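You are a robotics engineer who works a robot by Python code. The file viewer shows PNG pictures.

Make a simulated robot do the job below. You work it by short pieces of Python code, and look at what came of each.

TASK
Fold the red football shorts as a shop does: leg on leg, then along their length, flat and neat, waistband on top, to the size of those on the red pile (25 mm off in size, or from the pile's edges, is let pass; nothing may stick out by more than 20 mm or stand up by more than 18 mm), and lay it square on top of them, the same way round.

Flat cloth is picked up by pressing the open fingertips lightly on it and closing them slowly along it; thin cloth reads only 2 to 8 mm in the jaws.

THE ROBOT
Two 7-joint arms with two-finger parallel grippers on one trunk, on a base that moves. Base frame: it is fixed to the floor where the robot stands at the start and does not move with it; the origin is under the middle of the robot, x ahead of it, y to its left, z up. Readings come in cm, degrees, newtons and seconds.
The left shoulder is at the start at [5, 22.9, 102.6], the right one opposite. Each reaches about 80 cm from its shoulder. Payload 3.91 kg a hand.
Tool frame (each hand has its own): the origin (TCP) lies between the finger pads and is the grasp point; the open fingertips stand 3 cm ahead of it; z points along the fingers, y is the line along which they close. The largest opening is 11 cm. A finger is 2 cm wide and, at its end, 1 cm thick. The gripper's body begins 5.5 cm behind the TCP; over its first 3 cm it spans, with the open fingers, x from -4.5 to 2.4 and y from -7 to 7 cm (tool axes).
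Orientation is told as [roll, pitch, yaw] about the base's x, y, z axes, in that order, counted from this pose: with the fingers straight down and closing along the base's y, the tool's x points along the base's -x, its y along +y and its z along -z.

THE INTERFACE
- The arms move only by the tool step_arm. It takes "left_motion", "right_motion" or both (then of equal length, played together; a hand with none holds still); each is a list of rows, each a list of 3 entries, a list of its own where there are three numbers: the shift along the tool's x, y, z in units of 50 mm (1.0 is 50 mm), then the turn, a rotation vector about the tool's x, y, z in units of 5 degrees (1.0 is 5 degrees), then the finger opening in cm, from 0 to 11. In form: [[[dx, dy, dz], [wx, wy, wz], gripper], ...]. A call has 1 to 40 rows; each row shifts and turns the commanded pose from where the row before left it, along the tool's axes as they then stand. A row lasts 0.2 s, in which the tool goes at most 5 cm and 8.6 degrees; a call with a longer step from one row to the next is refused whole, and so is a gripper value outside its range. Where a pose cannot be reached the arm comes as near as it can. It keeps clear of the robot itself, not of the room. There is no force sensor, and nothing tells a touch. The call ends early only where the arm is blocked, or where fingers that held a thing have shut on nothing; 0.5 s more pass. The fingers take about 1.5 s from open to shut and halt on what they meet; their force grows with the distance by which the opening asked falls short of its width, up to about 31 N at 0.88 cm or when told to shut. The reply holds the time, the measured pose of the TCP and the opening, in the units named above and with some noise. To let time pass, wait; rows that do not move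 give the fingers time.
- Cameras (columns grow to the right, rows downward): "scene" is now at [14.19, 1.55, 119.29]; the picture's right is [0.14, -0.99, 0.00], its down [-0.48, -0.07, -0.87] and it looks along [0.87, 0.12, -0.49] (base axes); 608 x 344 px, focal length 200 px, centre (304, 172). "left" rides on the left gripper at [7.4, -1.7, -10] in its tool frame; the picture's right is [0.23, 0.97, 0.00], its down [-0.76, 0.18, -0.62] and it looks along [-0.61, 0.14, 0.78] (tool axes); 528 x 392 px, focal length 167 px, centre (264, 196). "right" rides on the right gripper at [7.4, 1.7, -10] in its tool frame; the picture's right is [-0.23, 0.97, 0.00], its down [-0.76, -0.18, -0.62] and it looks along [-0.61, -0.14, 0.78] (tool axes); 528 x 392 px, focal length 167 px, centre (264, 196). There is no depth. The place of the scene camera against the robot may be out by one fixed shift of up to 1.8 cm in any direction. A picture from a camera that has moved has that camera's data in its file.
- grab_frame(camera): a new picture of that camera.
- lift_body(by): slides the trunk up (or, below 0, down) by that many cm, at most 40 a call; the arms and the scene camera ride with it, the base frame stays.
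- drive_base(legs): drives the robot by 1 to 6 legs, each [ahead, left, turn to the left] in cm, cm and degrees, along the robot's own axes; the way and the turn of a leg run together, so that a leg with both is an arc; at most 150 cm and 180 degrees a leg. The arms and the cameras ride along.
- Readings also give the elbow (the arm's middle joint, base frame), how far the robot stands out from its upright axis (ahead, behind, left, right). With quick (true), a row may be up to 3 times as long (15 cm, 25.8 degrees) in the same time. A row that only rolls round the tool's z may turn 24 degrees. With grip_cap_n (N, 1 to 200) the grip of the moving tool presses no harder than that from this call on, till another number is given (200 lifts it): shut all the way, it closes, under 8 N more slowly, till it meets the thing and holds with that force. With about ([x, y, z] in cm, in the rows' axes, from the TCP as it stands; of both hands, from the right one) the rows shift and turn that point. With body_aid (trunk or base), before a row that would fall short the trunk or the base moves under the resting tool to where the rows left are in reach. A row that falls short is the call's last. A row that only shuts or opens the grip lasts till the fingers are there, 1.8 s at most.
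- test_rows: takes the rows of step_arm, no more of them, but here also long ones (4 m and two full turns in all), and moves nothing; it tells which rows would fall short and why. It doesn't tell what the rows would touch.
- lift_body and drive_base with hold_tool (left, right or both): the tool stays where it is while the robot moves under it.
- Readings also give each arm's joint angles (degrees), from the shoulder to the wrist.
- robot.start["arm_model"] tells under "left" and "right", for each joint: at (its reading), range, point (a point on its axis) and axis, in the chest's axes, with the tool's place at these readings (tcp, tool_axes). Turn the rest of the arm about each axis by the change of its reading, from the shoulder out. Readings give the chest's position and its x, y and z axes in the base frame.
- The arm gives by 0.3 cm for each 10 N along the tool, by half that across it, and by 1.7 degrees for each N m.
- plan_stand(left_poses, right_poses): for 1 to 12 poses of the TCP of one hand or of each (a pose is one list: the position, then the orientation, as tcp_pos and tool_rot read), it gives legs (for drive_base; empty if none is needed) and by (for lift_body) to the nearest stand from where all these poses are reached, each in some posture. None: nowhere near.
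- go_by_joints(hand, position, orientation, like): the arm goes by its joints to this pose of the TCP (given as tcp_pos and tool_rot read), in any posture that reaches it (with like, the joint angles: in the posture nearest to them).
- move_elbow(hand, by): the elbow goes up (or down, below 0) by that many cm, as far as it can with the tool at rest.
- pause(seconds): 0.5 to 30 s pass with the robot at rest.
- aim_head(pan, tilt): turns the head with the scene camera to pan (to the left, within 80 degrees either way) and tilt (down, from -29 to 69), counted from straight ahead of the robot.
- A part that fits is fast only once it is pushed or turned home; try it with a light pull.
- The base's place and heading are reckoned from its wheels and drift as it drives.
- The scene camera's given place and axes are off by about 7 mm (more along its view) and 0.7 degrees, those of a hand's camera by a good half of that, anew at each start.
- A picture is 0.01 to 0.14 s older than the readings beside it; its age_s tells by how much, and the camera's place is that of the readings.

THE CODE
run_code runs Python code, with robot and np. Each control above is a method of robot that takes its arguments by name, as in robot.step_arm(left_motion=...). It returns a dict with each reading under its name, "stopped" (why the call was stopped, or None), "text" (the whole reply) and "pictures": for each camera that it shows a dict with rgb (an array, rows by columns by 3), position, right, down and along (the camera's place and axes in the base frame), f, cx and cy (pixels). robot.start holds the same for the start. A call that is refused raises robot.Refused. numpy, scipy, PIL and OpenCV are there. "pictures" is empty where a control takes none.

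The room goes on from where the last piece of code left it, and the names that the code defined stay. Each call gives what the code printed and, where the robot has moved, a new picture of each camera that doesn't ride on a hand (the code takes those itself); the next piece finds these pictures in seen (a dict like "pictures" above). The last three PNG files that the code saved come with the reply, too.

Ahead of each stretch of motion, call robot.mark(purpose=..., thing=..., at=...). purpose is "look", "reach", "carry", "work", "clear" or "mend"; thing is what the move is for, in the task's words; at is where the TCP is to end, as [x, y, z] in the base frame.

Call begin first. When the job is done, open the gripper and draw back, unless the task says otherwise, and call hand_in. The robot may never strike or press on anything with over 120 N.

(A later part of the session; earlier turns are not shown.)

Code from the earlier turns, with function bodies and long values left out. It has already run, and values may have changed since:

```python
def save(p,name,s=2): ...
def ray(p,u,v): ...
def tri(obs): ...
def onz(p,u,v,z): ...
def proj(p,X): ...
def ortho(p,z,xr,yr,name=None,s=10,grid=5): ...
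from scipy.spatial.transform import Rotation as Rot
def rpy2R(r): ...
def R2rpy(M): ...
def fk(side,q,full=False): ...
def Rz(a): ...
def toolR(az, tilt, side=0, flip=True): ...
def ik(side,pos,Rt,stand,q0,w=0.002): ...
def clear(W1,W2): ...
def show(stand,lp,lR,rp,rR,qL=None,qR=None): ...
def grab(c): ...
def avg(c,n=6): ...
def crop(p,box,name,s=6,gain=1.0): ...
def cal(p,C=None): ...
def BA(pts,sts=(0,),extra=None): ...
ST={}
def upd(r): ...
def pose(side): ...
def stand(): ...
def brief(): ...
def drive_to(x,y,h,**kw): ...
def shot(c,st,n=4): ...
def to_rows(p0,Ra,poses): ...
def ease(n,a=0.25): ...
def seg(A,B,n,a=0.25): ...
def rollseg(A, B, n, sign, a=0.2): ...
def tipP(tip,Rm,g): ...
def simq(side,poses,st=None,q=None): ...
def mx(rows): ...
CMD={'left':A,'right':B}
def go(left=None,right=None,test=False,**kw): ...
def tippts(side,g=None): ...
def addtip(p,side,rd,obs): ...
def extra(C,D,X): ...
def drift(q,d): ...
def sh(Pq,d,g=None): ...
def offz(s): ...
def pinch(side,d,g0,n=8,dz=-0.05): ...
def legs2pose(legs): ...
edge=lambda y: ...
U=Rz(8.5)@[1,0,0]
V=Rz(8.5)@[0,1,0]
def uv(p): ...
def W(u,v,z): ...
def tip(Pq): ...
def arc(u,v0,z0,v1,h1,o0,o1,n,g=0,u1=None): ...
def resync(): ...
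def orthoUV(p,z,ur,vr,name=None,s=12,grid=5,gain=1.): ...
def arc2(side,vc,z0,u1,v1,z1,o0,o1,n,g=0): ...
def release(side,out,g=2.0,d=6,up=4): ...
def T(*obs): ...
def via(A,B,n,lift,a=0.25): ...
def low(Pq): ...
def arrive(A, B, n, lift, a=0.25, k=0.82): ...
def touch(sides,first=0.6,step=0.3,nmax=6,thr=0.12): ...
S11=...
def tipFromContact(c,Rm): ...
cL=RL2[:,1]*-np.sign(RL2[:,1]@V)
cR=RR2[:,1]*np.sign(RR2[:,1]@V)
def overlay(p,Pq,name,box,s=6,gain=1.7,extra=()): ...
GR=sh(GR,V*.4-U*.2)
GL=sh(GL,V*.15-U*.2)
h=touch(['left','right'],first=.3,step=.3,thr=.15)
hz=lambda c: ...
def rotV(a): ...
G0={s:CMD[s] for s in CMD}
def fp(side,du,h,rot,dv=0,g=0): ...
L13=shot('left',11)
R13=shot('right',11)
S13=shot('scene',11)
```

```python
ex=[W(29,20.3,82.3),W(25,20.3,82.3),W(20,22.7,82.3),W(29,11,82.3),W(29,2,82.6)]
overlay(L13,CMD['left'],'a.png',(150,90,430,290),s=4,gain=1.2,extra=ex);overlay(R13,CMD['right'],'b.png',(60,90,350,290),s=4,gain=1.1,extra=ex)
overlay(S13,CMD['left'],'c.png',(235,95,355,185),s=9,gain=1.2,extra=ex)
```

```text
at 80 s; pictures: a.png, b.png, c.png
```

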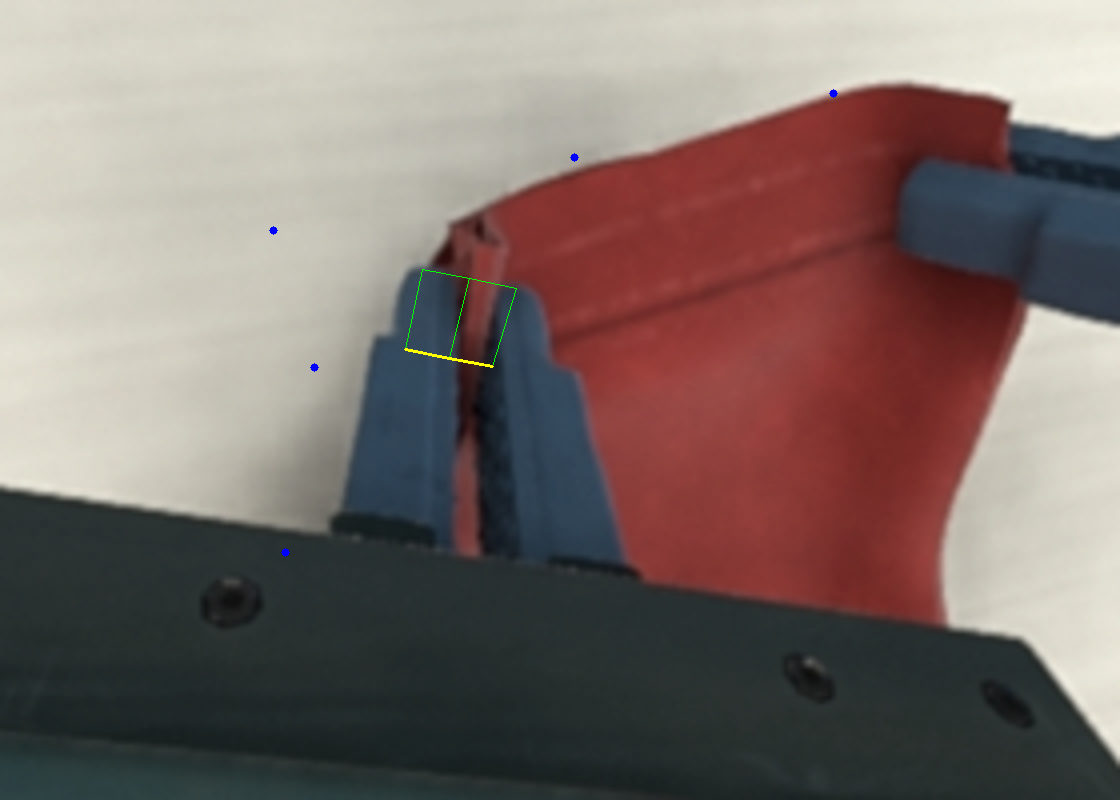

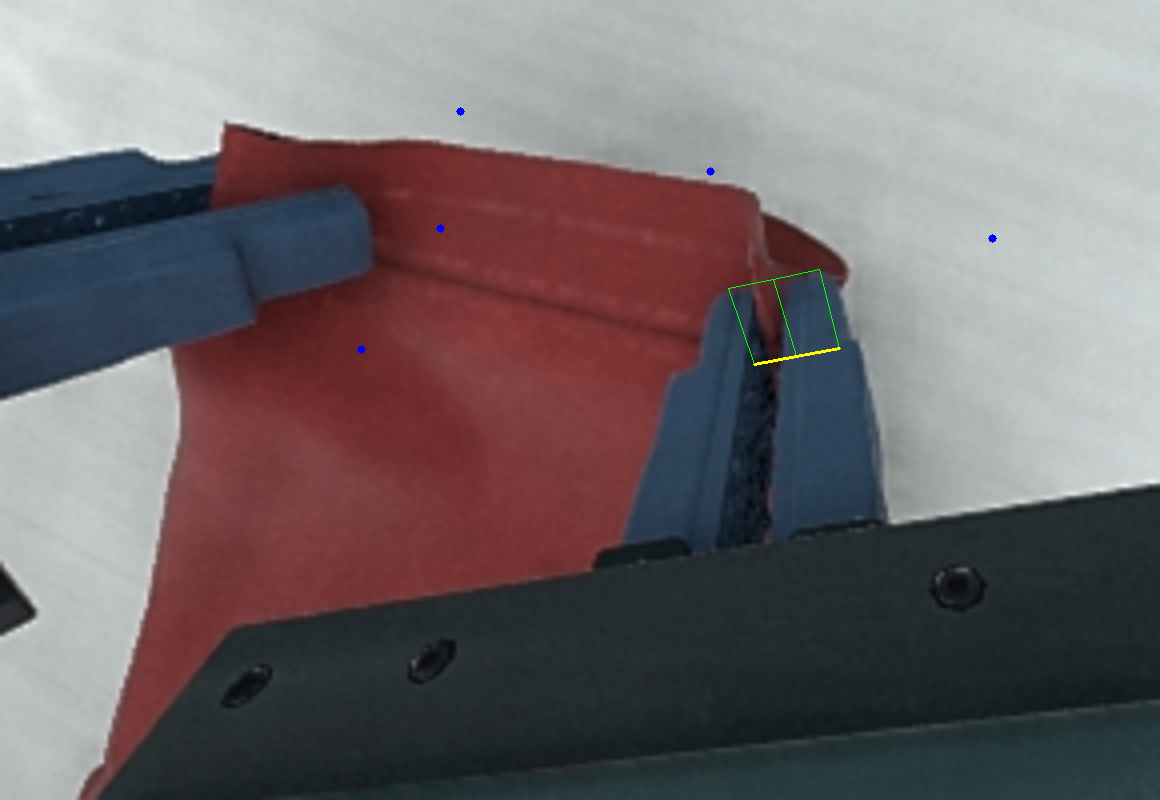

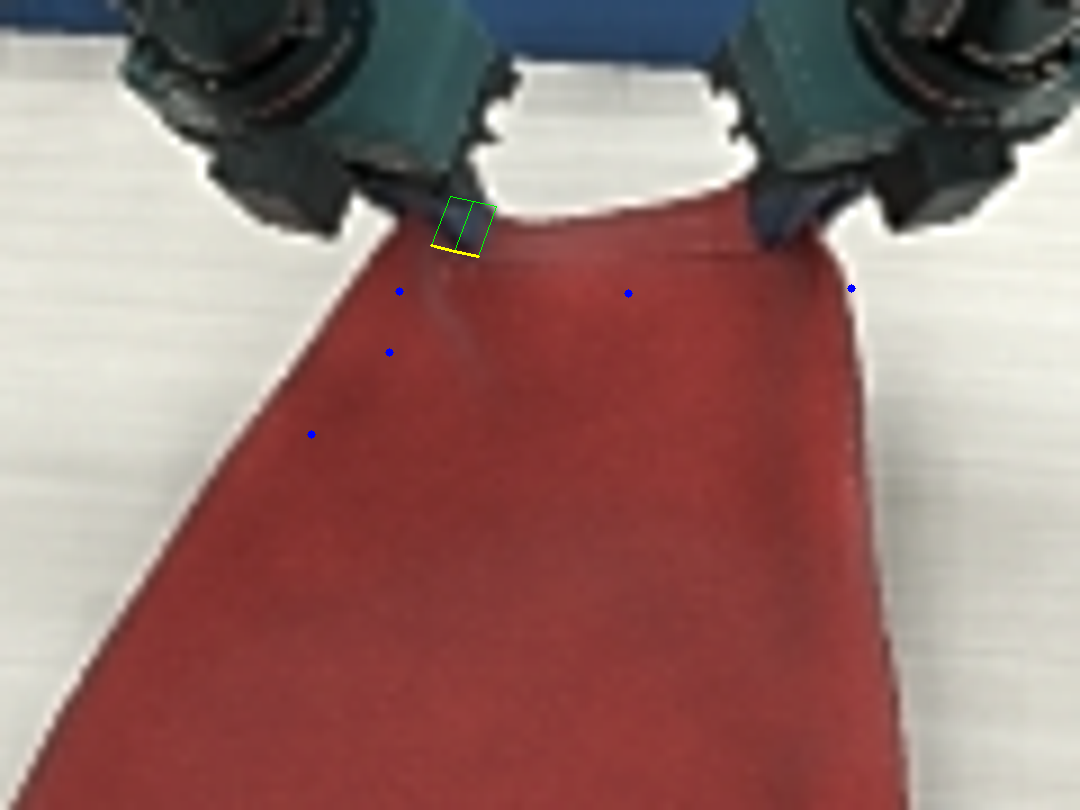

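```python
def foldarc(side,a0,a1,r0,r1,rot0,rot1,n,ea=.25):
    out=[]
    for t in ease(n,ea):
        a=np.radians(a0+(a1-a0)*t);rr=r0+(r1-r0)*t
        out.append(fp(side,2+rr*np.cos(a)-26.7,rr*np.sin(a)+(0.1 if side=='left' else 0),rot0+(rot1-rot0)*t))
    return out
a0=np.degrees(np.arctan2(5.3,23.2));r0=np.hypot(5.3,23.2)
PL=foldarc('left',a0,60,r0,22.8,0,22,14);PR=foldarc('right',a0,60,r0,22.8,0,22,14)
t=go(PL,PR,test=True)
if 'every row' in t['text']:
    robot.mark(purpose='work',thing='red football shorts, fold lengthwise',at=[float(x) for x in PR[-1][0]-U*22])
    r=go(PL,PR)
    save(grab('scene'),'a.png')
    if not r['stopped'] and min(ST['left_grip_width'],ST['right_grip_width'])>.2:
        bx,by,bh=ST['robot x, y, heading']
        r=drive_to(bx-U[0]*22,by-U[1]*22,bh);print(r['stopped']);resync();brief()
        print(uv(tip(CMD['left'])),uv(tip(CMD['right'])))
        S14=shot('scene',14);L14=shot('left',14);R14=shot('right',14);save(L14,'b.png');save(R14,'c.png')
```

```text
every row is in reach [(np.float64(1.8), np.float64(2.1)), (np.float64(1.8), np.float64(2.1))]
left off [ 0.05  0.05 -0.03] [ 0.2  0.1 -0. ] grip 0.56 tip [ 93.48  11.87 102.35]
right off [ 0.05 -0.05 -0.  ] [-0.1  0.2  0.1] grip 0.54 tip [ 95.24   0.66 102.98]
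None
left [68.76, 9.29, 104.05] [-10.0, 54.2, 154.8] grip 0.56 q [113.9, 35.7, -114.1, 111.4, -131.0, 46.4, 70.2] elb [37.5, 37.01, 122.5]
right [70.87, -3.69, 104.68] [9.8, 54.4, -137.4] grip 0.54 q [108.5, 35.4, -106.3, 110.9, -131.2, 52.7, 67.8] elb [51.3, -40.6, 120.5]
base [14.79, -6.7, 9.7] chest [15.04, -6.81, 112.65] t 86.5 stopped None
[-9.13 17.25] [-8.97  5.92]
at 87 s; pictures: scene, a.png, b.png, c.png
```

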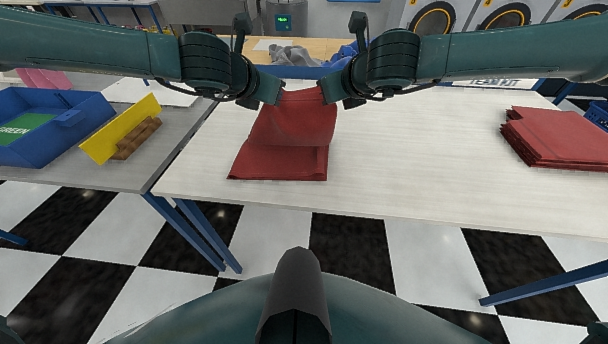

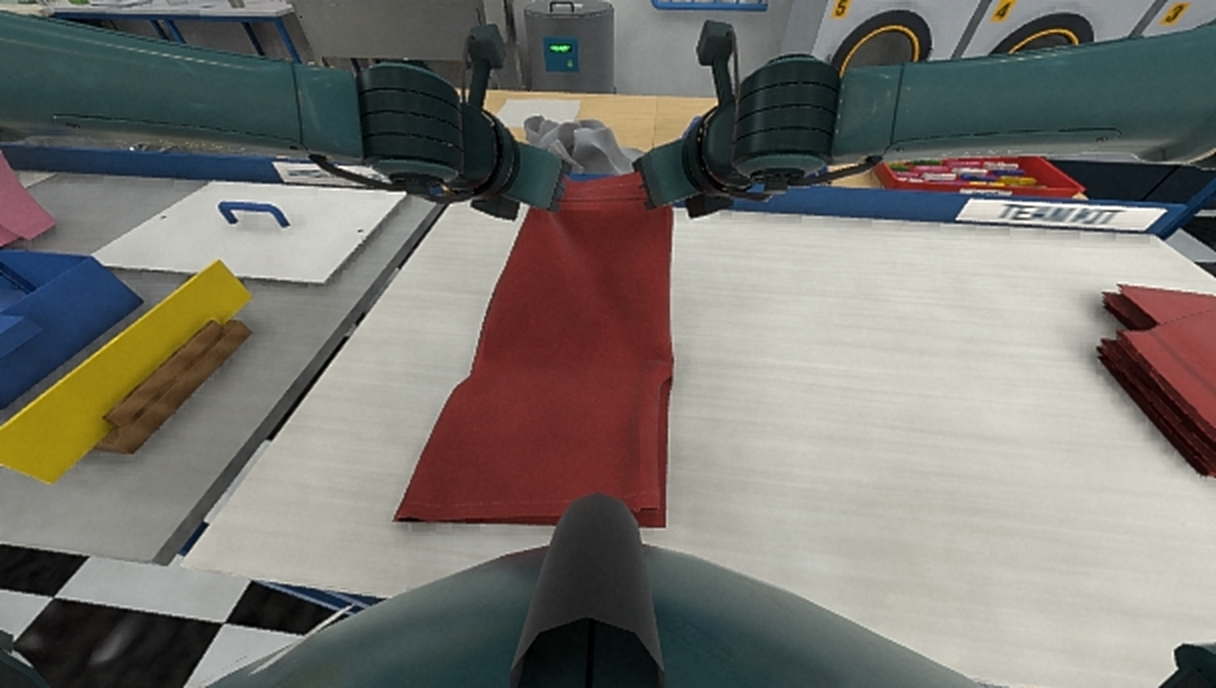

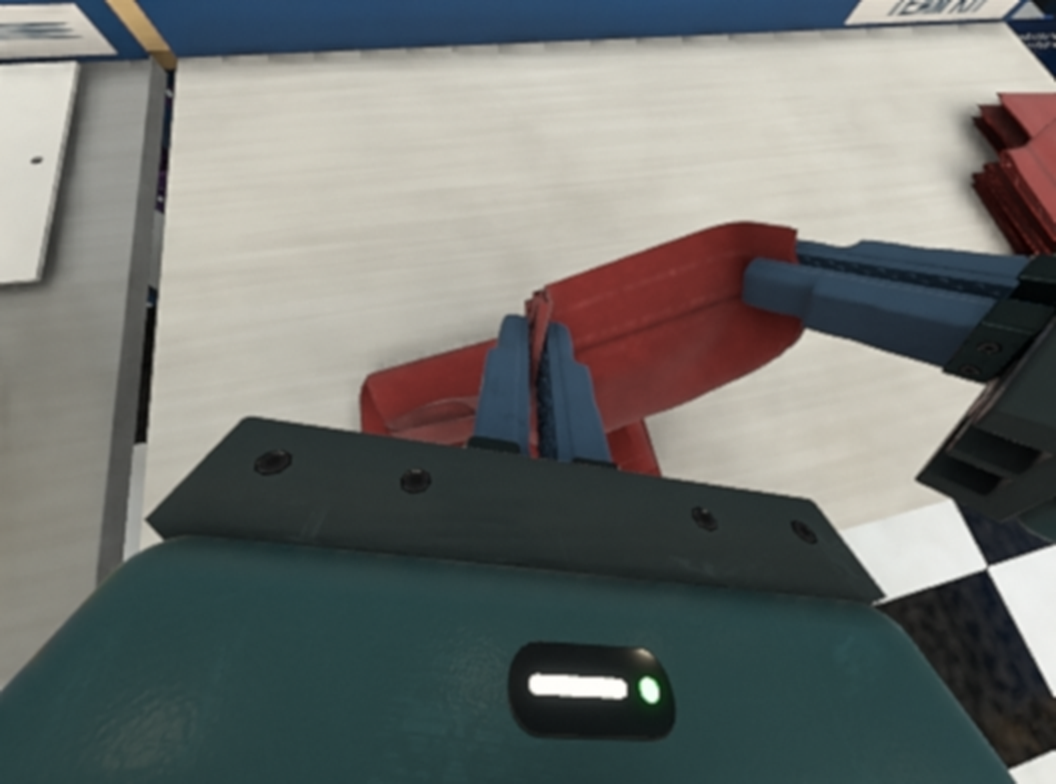

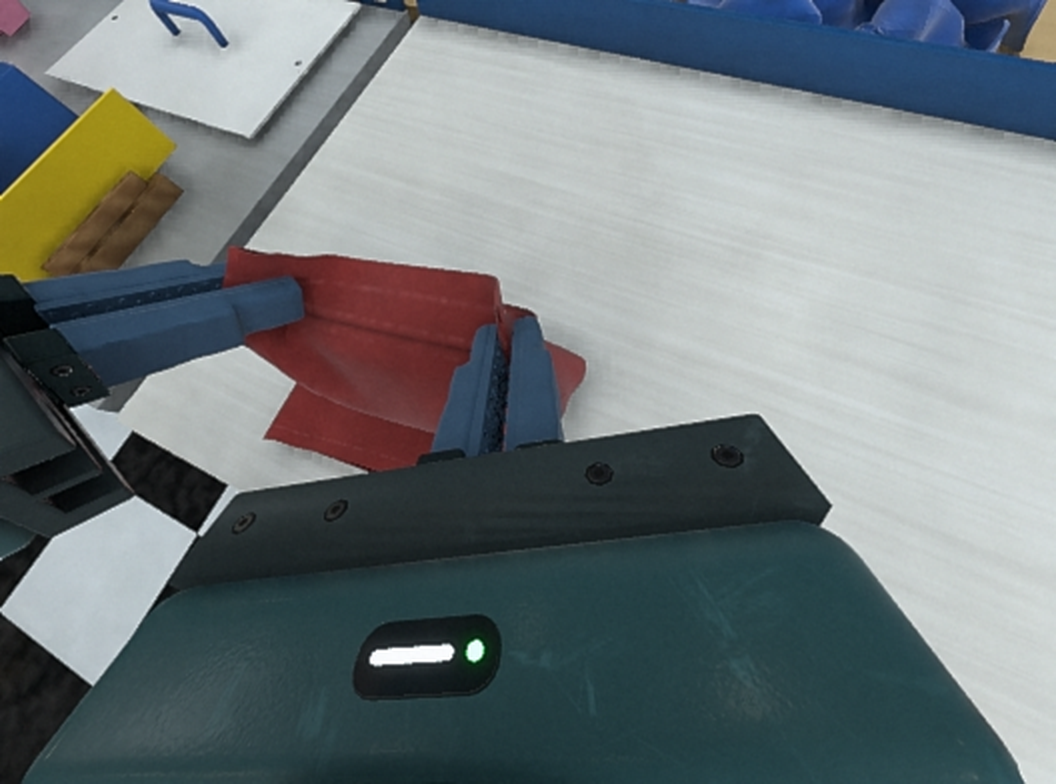

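```python
S14=shot('scene',14,8);L14=shot('left',14,8);R14=shot('right',14,8)
crop(L14,(165,100,415,250),'a.png',6,1.8);crop(R14,(100,110,310,250),'b.png',7,1.7);crop(S14,(215,70,365,190),'c.png',8,1.6)
print(uv(onz(cal(L14),182,190,84)),uv(onz(cal(L14),245,171,84)),uv(onz(cal(R14),292,181,84)),uv(onz(cal(R14),132,218.5,83.5)))
```

```text
[-1.12 29.71] [-0.73 17.03] [-1.89  3.57] [-19.73  33.62]
at 87 s; pictures: a.png, b.png, c.png
```

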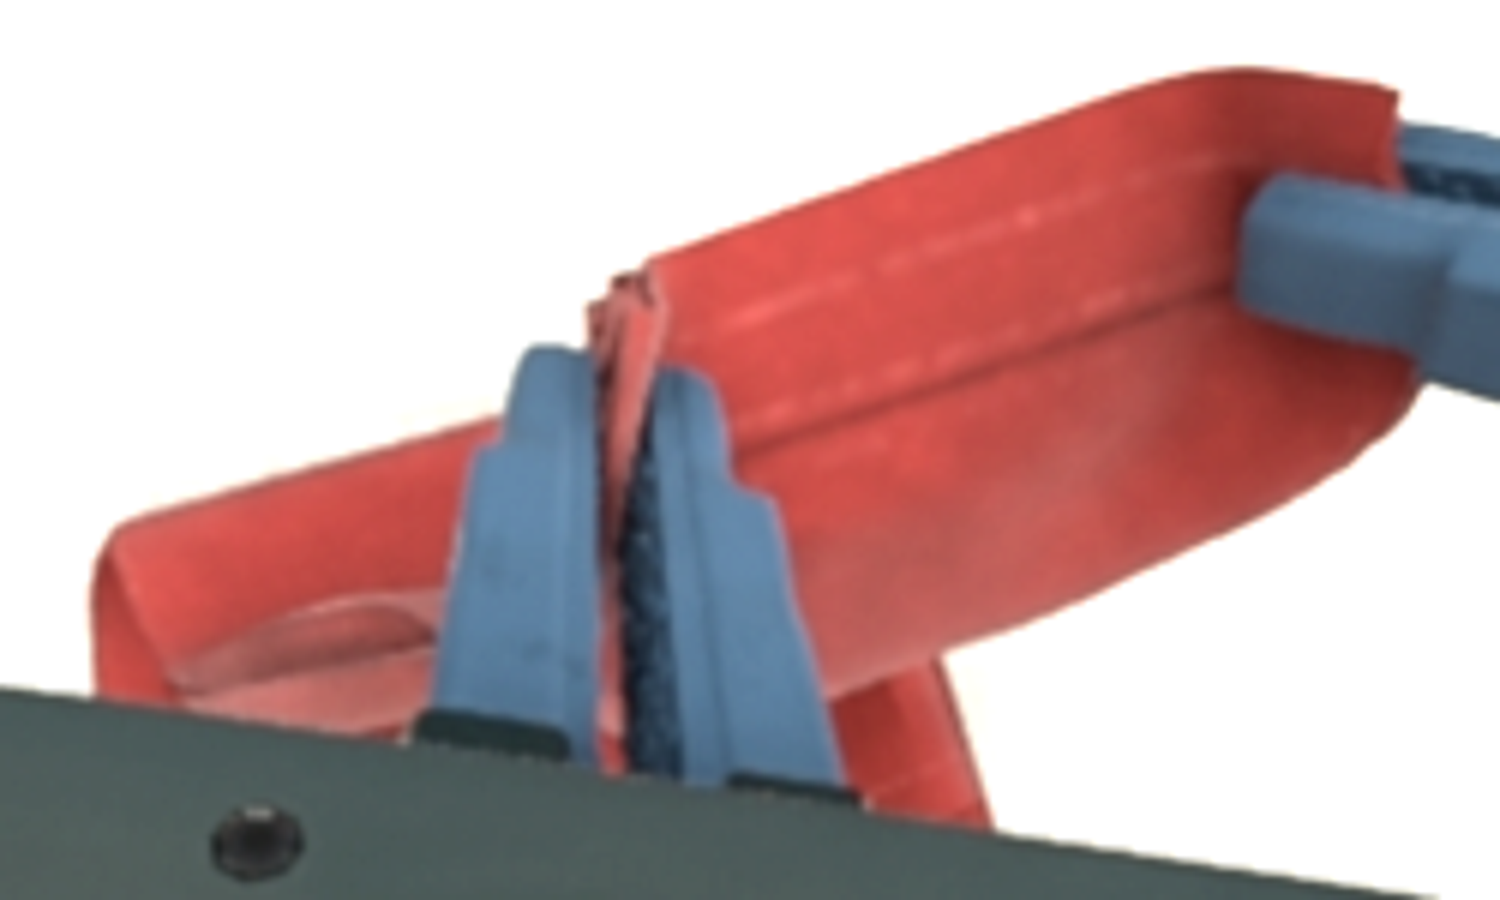

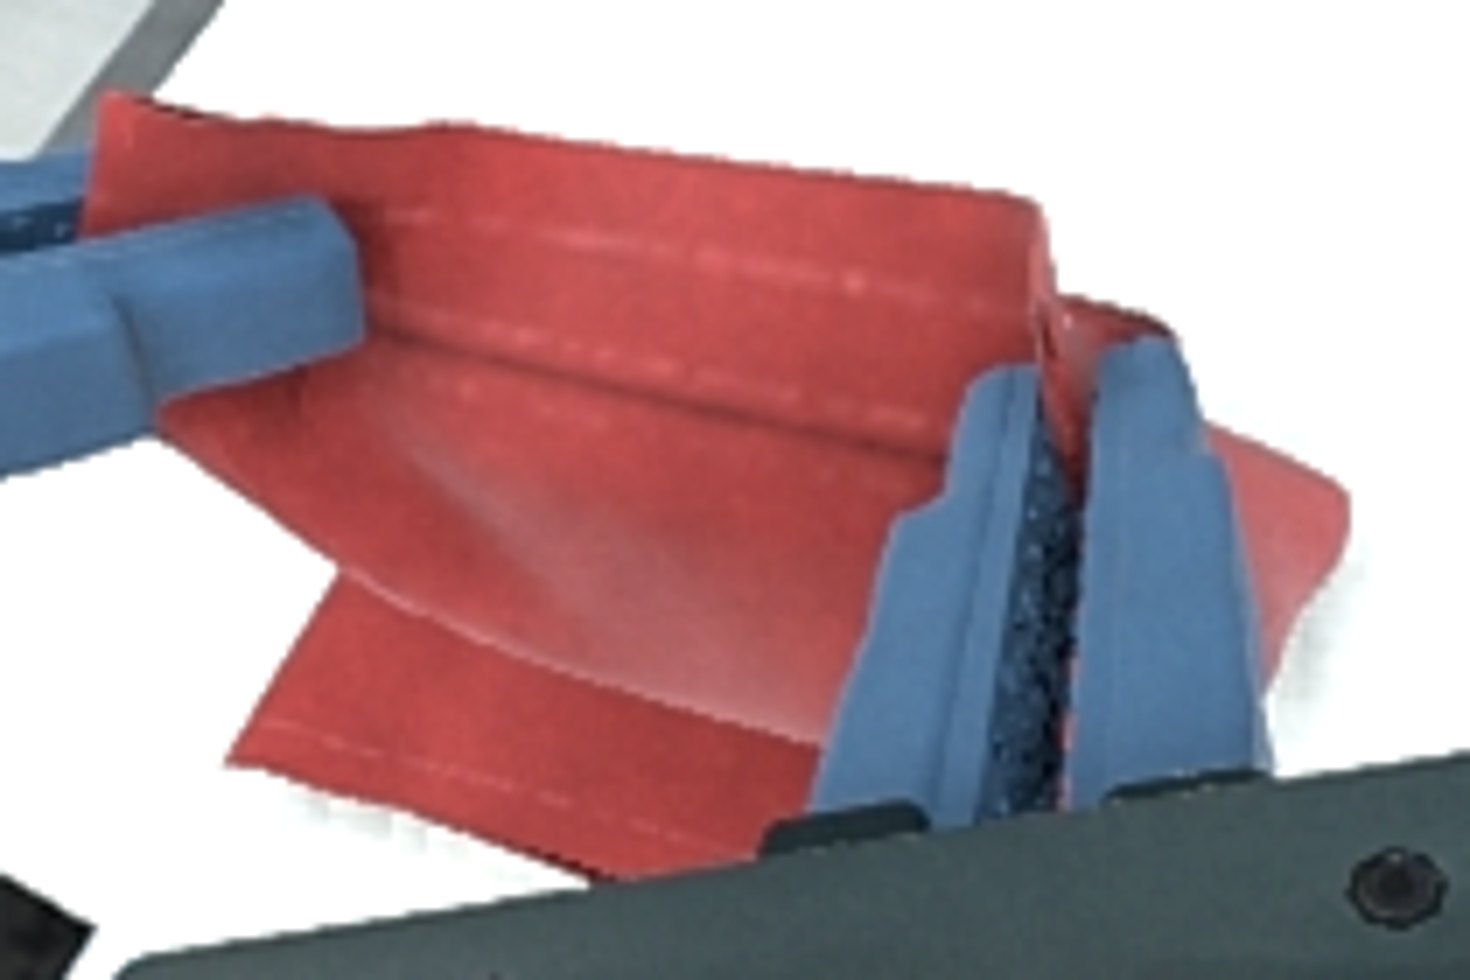

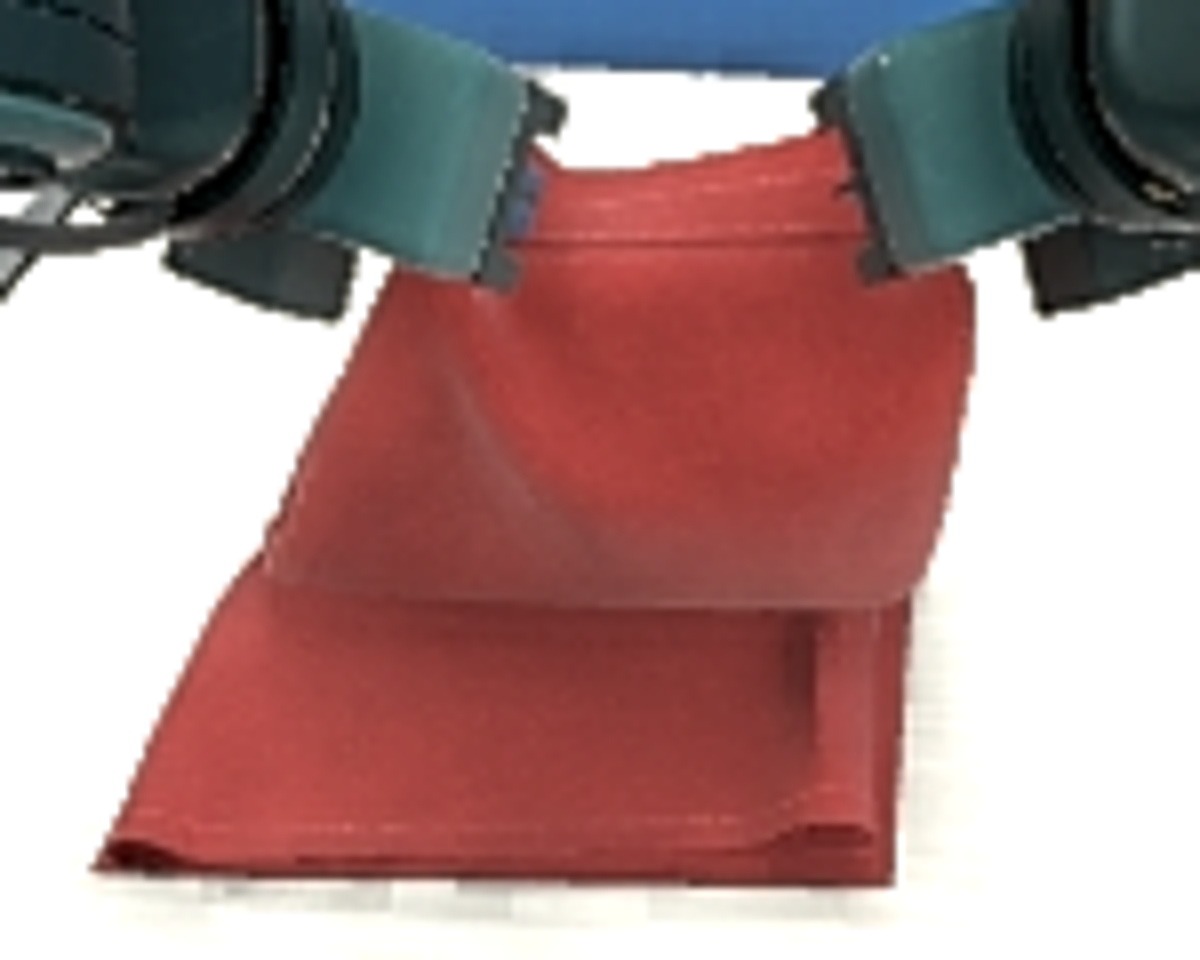

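```python
print('hem inner',uv(onz(cal(S14),326.9,180.6,82.2)),'outer',uv(onz(cal(S14),226.3,178.5,82.7)))
print('table corner',uv(onz(cal(S14),150,191.5,82.1)),'earlier',uv(onz(cal(S11),90.5,280.5,82.1)))
print('hem outer tri',T((S14,226.3,178.5),(R14,132,219)))
for z in(83,84,85,86):print(z,'nose',uv(onz(cal(L14),184,187.5,z)),uv(onz(cal(L14),247,169,z)),uv(onz(cal(R14),292.5,181,z)),'belly',uv(onz(cal(S14),295,146,z)))
orthoUV(S14,82.2,(-35,25),(-12,55),'a.png',s=14,gain=1.3);orthoUV(S11,82.2,(-35,25),(-12,55),'b.png',s=14,gain=1.3);
```

```text
hem inner [-18.58   4.63] outer [-18.73  32.84]
table corner [-23.14  52.46] earlier [-22.12  52.59]
hem outer tri (array([-19.75,  32.37,  84.27]), [0.34, 0.34])
83 nose [-0.29 29.54] [ 0.04 16.39] [-1.48  3.52] belly [-4.91 14.24]
84 nose [-0.73 29.26] [-0.42 16.51] [-1.86  3.48] belly [-6.07 14.15]
85 nose [-1.17 28.98] [-0.87 16.62] [-2.24  3.43] belly [-7.23 14.05]
86 nose [-1.61 28.69] [-1.32 16.74] [-2.62  3.39] belly [-8.39 13.96]
at 87 s; pictures: a.png, b.png
```

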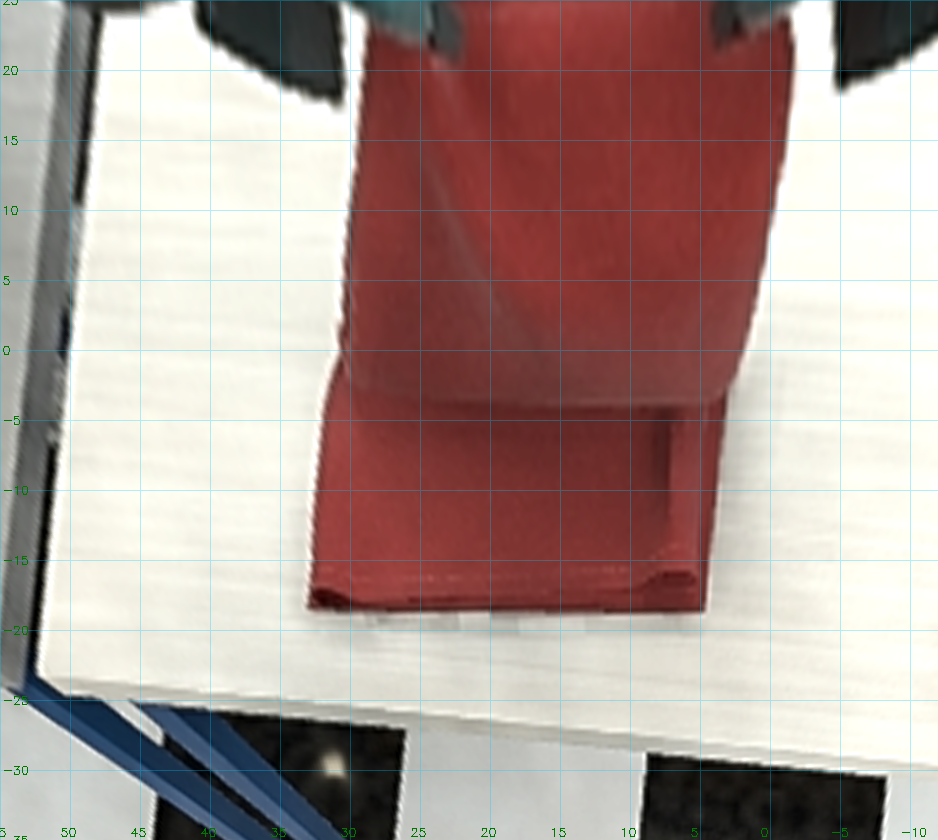

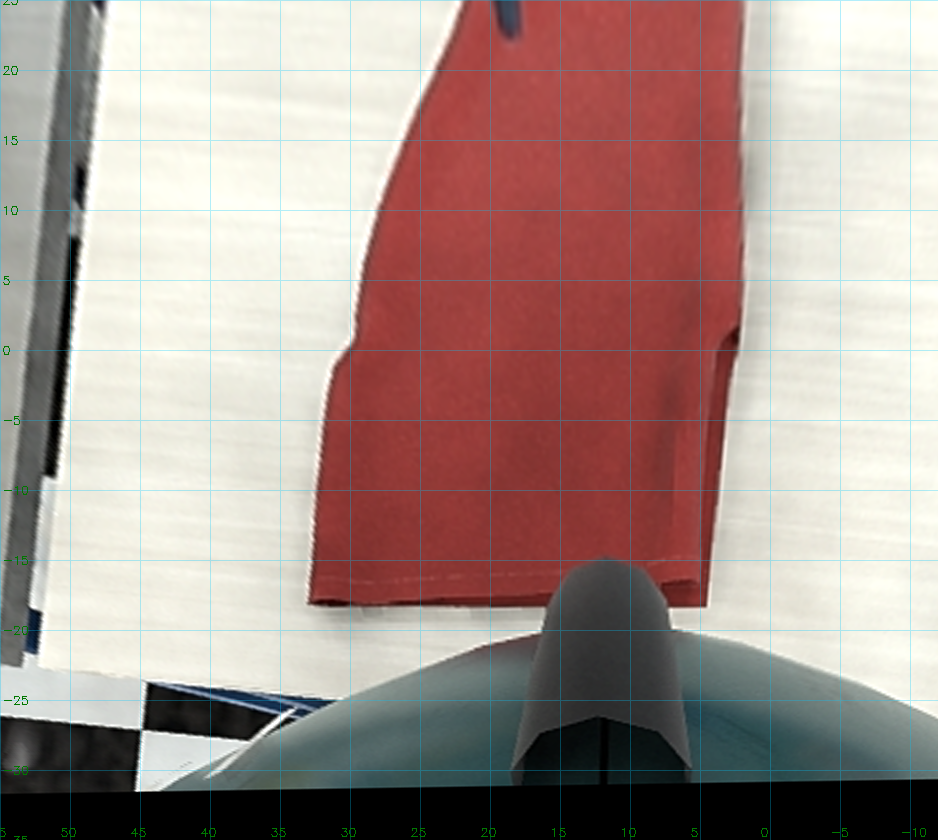

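```python
def fq(side,u,h,rot,dv=0.0): return fp(side,u-26.7,h+(0.3 if side=='left' else 0.2),rot,dv)
P={}
for s in('left','right'):
    a=fq(s,2.5,22.0,24);b=fq(s,-16.3,5.5,48)
    P[s]=seg(CMD[s],a,10,.35)+seg(a,b,20,.25)
t=go(P['left'],P['right'],test=True)
if 'every row' in t['text']:
    robot.mark(purpose='mend',thing='red football shorts, bring the bend back to the fold line',at=[float(x) for x in P['right'][9][0]])
    r=go(P['left'][:10],P['right'][:10])
    save(grab('scene'),'c.png')
    robot.mark(purpose='work',thing='red football shorts, fold lengthwise',at=[float(x) for x in P['right'][-1][0]])
    r=go(P['left'][10:],P['right'][10:]);brief()
    S15=shot('scene',14);L15=shot('left',14);R15=shot('right',14);save(L15,'a.png');save(R15,'b.png')
```

```text
left hand would fall short: row 20, 21, 22, 23, 24, 25, 26, 27, 28, 29 (row 20: joint 5 at its end (1 is at the shoulder); short by 0.9 cm and 1.0 degrees; another posture of the arm reaches the last pose; with body_aid the robot looks for a place from which the rows are in reach)
right hand would fall short: row 20, 21, 22, 23, 24, 25, 26, 27, 28, 29 (row 20: joint 5 at its end (1 is at the shoulder); short by 0.8 cm and 1.0 degrees; another posture of the arm reaches the last pose; with body_aid the robot looks for a place from which the rows are in reach) [(np.float64(1.8), np.float64(1.6)), (np.float64(1.8), np.float64(1.6))]
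at 87 s; pictures: scene
```

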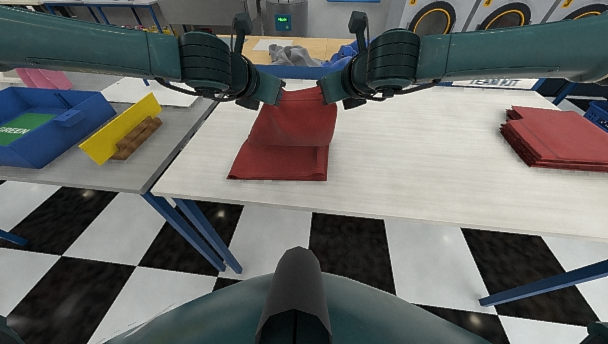

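```python
for rot in(15,22,28,34):
    P={}
    for s in('left','right'):
        a=fq(s,2.5,22.0,22);b=fq(s,-16.3,5.5,rot);c=fq(s,-20,3.5,rot)
        P[s]=seg(CMD[s],a,10,.35)+seg(a,b,20,.25)+seg(b,c,4)
    print(rot,end=' ');t=go(P['left'],P['right'],test=True)
for rot in(30,45,55):
  for q0 in([110,35,-110,125,-150,60,90],[80,55,-100,125,-140,60,70],[50,55,-80,125,-120,60,50],[20,45,-50,125,-100,60,30]):
    c=fq('left',-20,3.5,rot);q,e,Wp=ik('left',c[0],c[1],stand(),q0);print(rot,q.round(),round(e,2),Wp[1].round(),Wp[2].round())
```

```text
15 every row is in reach [(np.float64(1.8), np.float64(0.5)), (np.float64(1.8), np.float64(0.5))]
22 left hand would fall short: row 32, 33, 34 (row 32: joint 5 at its end (1 is at the shoulder); short by 1.5 cm and 0.0 degrees; another posture of the arm reaches the last pose; with body_aid the robot looks for a place from which the rows are in reach)
right hand would fall short: row 32, 33, 34 (row 32: joint 5 at its end (1 is at the shoulder); short by 0.9 cm and 0.0 degrees; another posture of the arm reaches the last pose; with body_aid the robot looks for a place from which the rows are in reach) [(np.float64(1.8), np.float64(0.0)), (np.float64(1.8), np.float64(0.1))]
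28 left hand would fall short: row 25, 26, 27, 28, 31, 32, 33 (row 25: joint 5 at its end (1 is at the shoulder); short by 0.5 cm and 0.0 degrees; another posture of the arm reaches the last pose; with body_aid the robot looks for a place from which the rows are in reach)
right hand would fall short: row 26, 27, 28, 31, 32, 33, 34 (row 26: joint 5 at its end (1 is at the shoulder); short by 1.5 cm and 1.0 degrees; another posture of the arm reaches the last pose; with body_aid the robot looks for a place from which the rows are in reach) [(np.float64(1.8), np.float64(0.4)), (np.float64(1.8), np.float64(0.4))]
34 left hand would fall short: row 23, 24, 25, 26, 27, 28, 29, 31, 32, 33 (row 23: joint 5 at its end (1 is at the shoulder); short by 0.6 cm and 0.0 degrees; another posture of the arm reaches the last pose; with body_aid the robot looks for a place from which the rows are in reach)
right hand would fall short: row 24, 25, 26, 27, 28, 29, 31, 32, 33 (row 24: joint 5 at its end (1 is at the shoulder); short by 1.5 cm and 1.0 degrees; another posture of the arm reaches the last pose; with body_aid the robot looks for a place from which the rows are in reach) [(np.float64(1.8), np.float64(0.8)), (np.float64(1.8), np.float64(0.8))]
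30 [ 104.   23. -131.  127. -161.   67.  105.] 4.15 [ 42.  32. 118.] [ 43.   8. 101.]
30 [ -10.  -11.   -7.  127. -159.   59.  -39.] 3.54 [14. 10. 82.] [41. 15. 95.]
30 [ -13.  -20.   -1.  125. -152.   57.  -55.] 4.6 [14.  5. 84.] [41. 15. 93.]
30 [ -12.  -23.   -4.  127. -164.   60.  -49.] 2.65 [14.  4. 84.] [41. 13. 95.]
45 [ 107.    1. -140.  125. -159.   89.  126.] 7.13 [ 46.  21. 120.] [40.  3. 97.]
45 [ -19.  -22.   -9.  124. -163.   38.  -56.] 0.0 [11.  4. 85.] [39. 10. 91.]
45 [ -16.   -7.  -12.  123. -159.   34.  -45.] 1.97 [10. 11. 83.] [39. 13. 90.]
45 [ -18.  -16.  -10.  124. -160.   36.  -53.] 1.04 [10.  7. 84.] [39. 12. 91.]
55 [  98.    9. -128.  124. -159.   95.  108.] 11.05 [ 46.  25. 116.] [41.  1. 99.]
55 [ -19.  -10.  -14.  120. -157.   20.  -55.] 0.0 [ 9.  9. 83.] [39. 10. 88.]
55 [ -19.   -9.  -15.  120. -161.   20.  -50.] 0.0 [ 9. 10. 83.] [39. 10. 88.]
55 [ -20.  -12.  -13.  120. -154.   21.  -59.] 0.0 [ 9.  9. 84.] [39. 10. 88.]
at 87 s; pictures: scene
```

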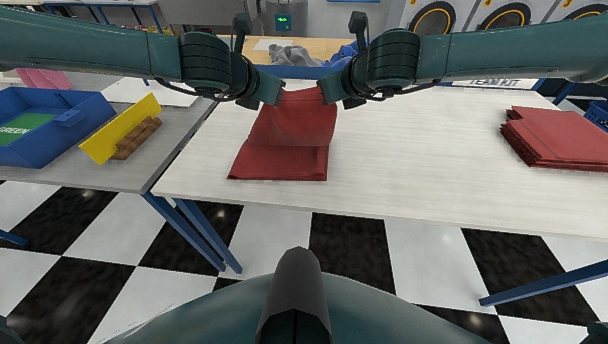

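```python
b0=stand()
for dz,back in((0,10),(-10,0),(-15,0),(-20,0),(-12,8)):
  for rot in(40,52):
    st=(b0[0]-U[0]*back,b0[1]-U[1]*back,b0[2],b0[3]+dz)
    a=fq('left',2.5,22,22);b=fq('left',-20,4,rot)
    q=ST['left_joint angles']
    for f in np.linspace(0,1,5):q,e,Wp=ik('left',a[0],a[1],tuple(np.array(b0)+(np.array(st)-b0)*f),q)
    o=simq('left',seg(a,b,14),st,q)
    print(dz,back,rot,o[-1][0].round(),'err',round(max(x[1] for x in o),1),'elbow',o[-1][2][1].round())
```

```text
0 10 40 [   4.  -19.   -2.  108. -163.   46.  -49.] err 2.0 elbow [12.  6. 84.]
0 10 52 [  -0.  -18.   -5.  105. -156.   29.  -58.] err 1.6 elbow [10.  6. 83.]
-10 0 40 [ 130.    7. -144.  136. -163.   74.  132.] err 2.6 elbow [ 40.  23. 121.]
-10 0 52 [ 124.   -2. -145.  135. -163.   92.  136.] err 4.1 elbow [ 43.  19. 119.]
-15 0 40 [ 121.   32. -125.  139. -161.   71.  102.] err 1.5 elbow [ 37.  35. 110.]
-15 0 52 [ 136.   -2. -146.  139. -162.   85.  140.] err 3.0 elbow [ 39.  18. 119.]
-20 0 40 [ 122.   38. -119.  140. -158.   68.   95.] err 0.0 elbow [ 35.  38. 105.]
-20 0 52 [ 149.   -1. -146.  141. -160.   75.  142.] err 4.3 elbow [ 34.  18. 118.]
-12 8 40 [  80.   42.  -88.  122. -163.   61.   64.] err 1.9 elbow [29. 38. 96.]
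-12 8 52 [   5.  -20.   -4.  121. -157.   49.  -54.] err 5.6 elbow [14.  6. 72.]
at 87 s; pictures: none, as the robot has not moved
```

```python
P={}
for s in('left','right'):
    a=fq(s,2.5,22.0,22);b=fq(s,-15.3,5.0,20)
    P[s]=seg(CMD[s],a,10,.35)+seg(a,b,20,.25)
t=go(P['left'],P['right'],test=True)
if 'every row' in t['text']:
    robot.mark(purpose='mend',thing='red football shorts, bring the bend back to the fold line',at=[float(x) for x in P['right'][9][0]])
    r=go(P['left'][:10],P['right'][:10])
    save(grab('scene'),'c.png')
    robot.mark(purpose='work',thing='red football shorts, fold lengthwise',at=[float(x) for x in P['right'][-1][0]])
    r=go(P['left'][10:],P['right'][10:]);brief()
    S15=shot('scene',14);L15=shot('left',14);R15=shot('right',14);save(L15,'a.png');save(R15,'b.png')
```

```text
every row is in reach [(np.float64(1.8), np.float64(0.1)), (np.float64(1.8), np.float64(0.1))]
left off [-0.06 -0.04 -0.03] [ 0.1 -0.1  0.2] grip 0.56 tip [ 82.6   10.18 104.82]
right off [-0.04  0.01 -0.07] [0.3 0.1 0. ] grip 0.54 tip [ 84.37  -0.89 105.38]
left off [ 0.09 -0.03 -0.02] [-0.  -0.3  0. ] grip 0.56 tip [65.15  7.54 87.83]
right off [-0.04 -0.02 -0.03] [-0.2 -0.  -0. ] grip 0.54 tip [66.77 -3.56 88.41]
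left [62.81, 8.11, 89.62] [-8.1, 53.0, 156.2] grip 0.56 q [91.5, 37.3, -115.6, 119.4, -161.6, 54.2, 86.2] elb [38.69, 37.89, 112.5]
right [64.71, -4.78, 90.21] [8.2, 52.6, -139.1] grip 0.54 q [88.3, 36.4, -110.5, 119.7, -159.4, 59.1, 83.6] elb [52.11, -41.02, 111.19]
base [14.74, -6.71, 9.7] chest [15.01, -6.82, 112.71] t 94.3 stopped None
at 94 s; pictures: scene, c.png, a.png, b.png
```

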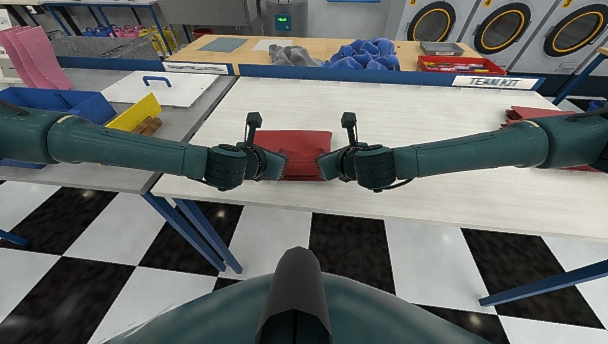

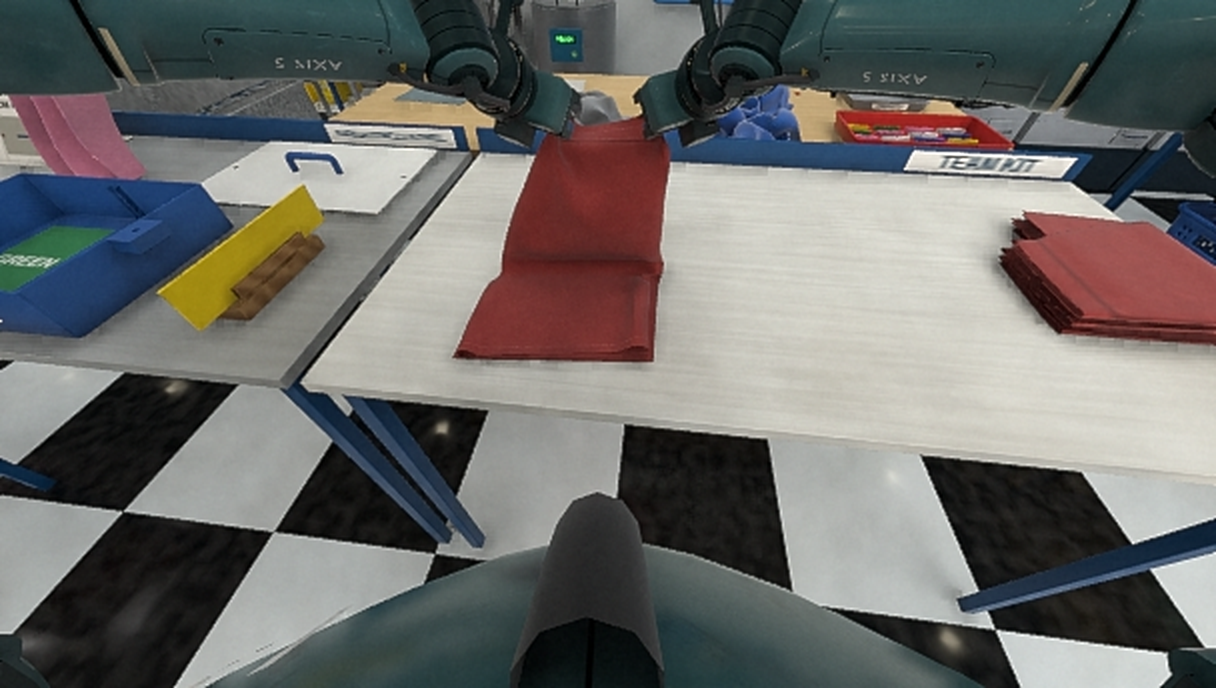

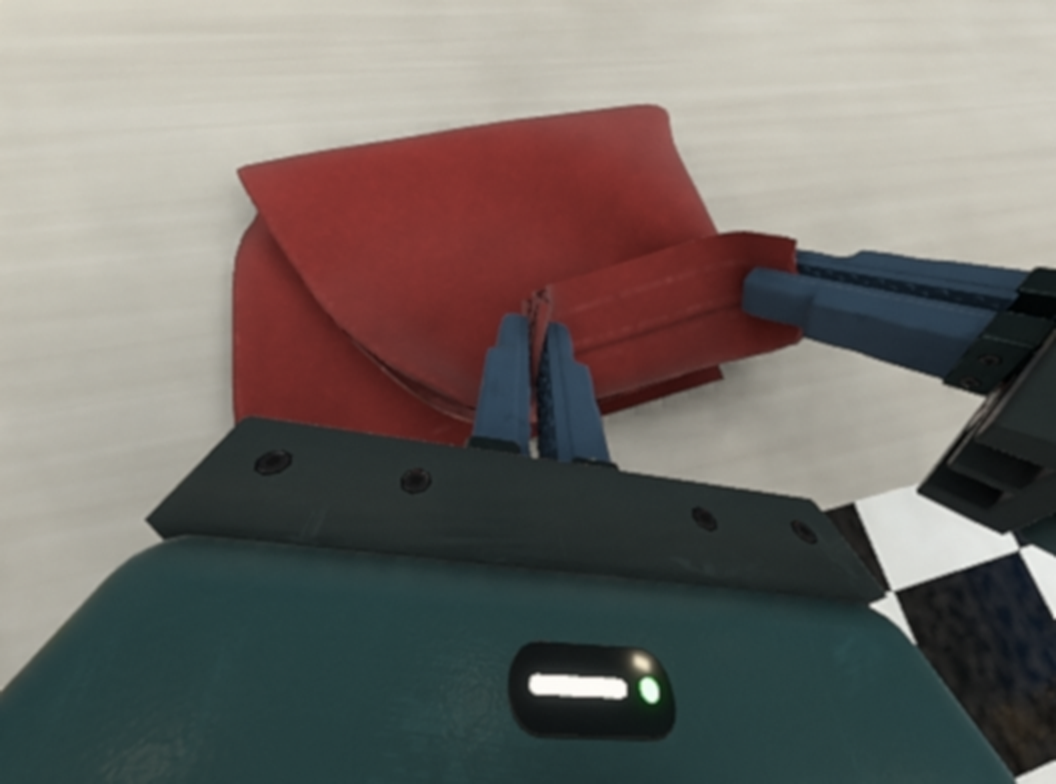

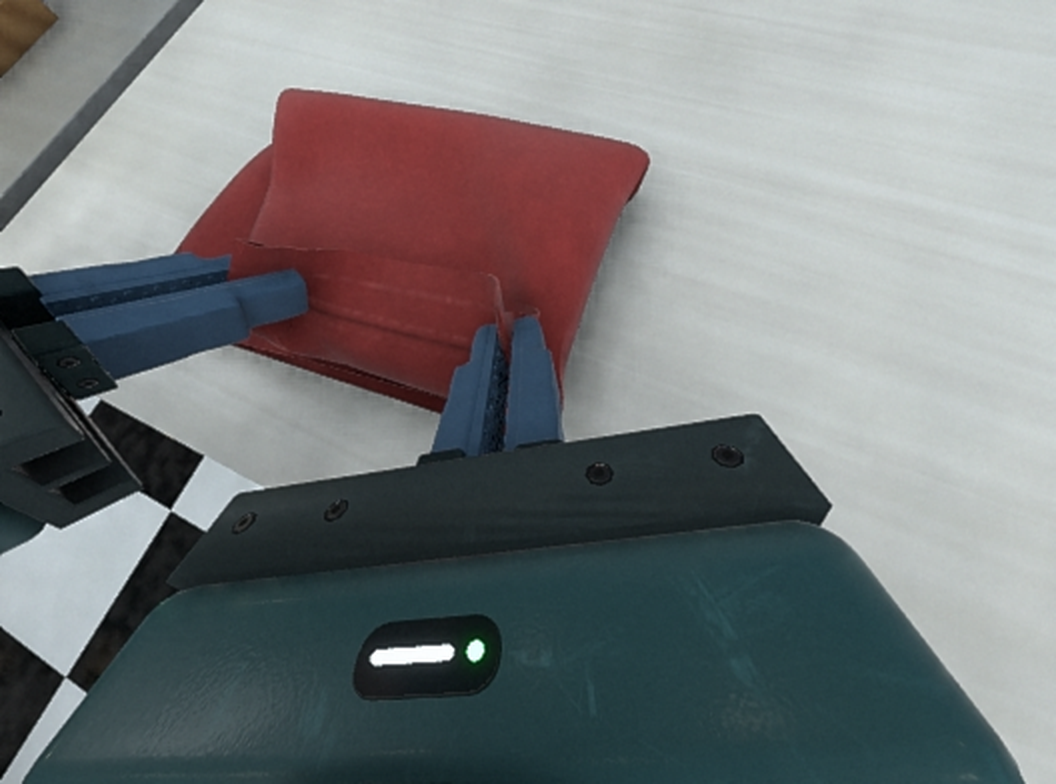

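```python
orthoUV(L15,83.5,(-27,12),(-5,40),'a.png',s=22,gain=1.6);orthoUV(R15,83.8,(-27,12),(-5,40),'b.png',s=22,gain=1.4)
print('nose outer',T((L15,119,85),(R15,141,46)),'nose inner',T((L15,332,54),(R15,324,76),(S15,331.5,132)))
print('hem inner',uv(onz(cal(L15),362,188.5,82.1)))
crop(S15,(235,110,365,195),'c.png',9,1.6)
```

```text
nose outer (array([-1.44, 28.08, 86.16]), [0.03, 0.03]) nose inner (array([-1.22,  2.58, 85.79]), [0.24, 0.11, 0.21])
hem inner [-19.06   4.38]
at 94 s; pictures: a.png, b.png, c.png
```

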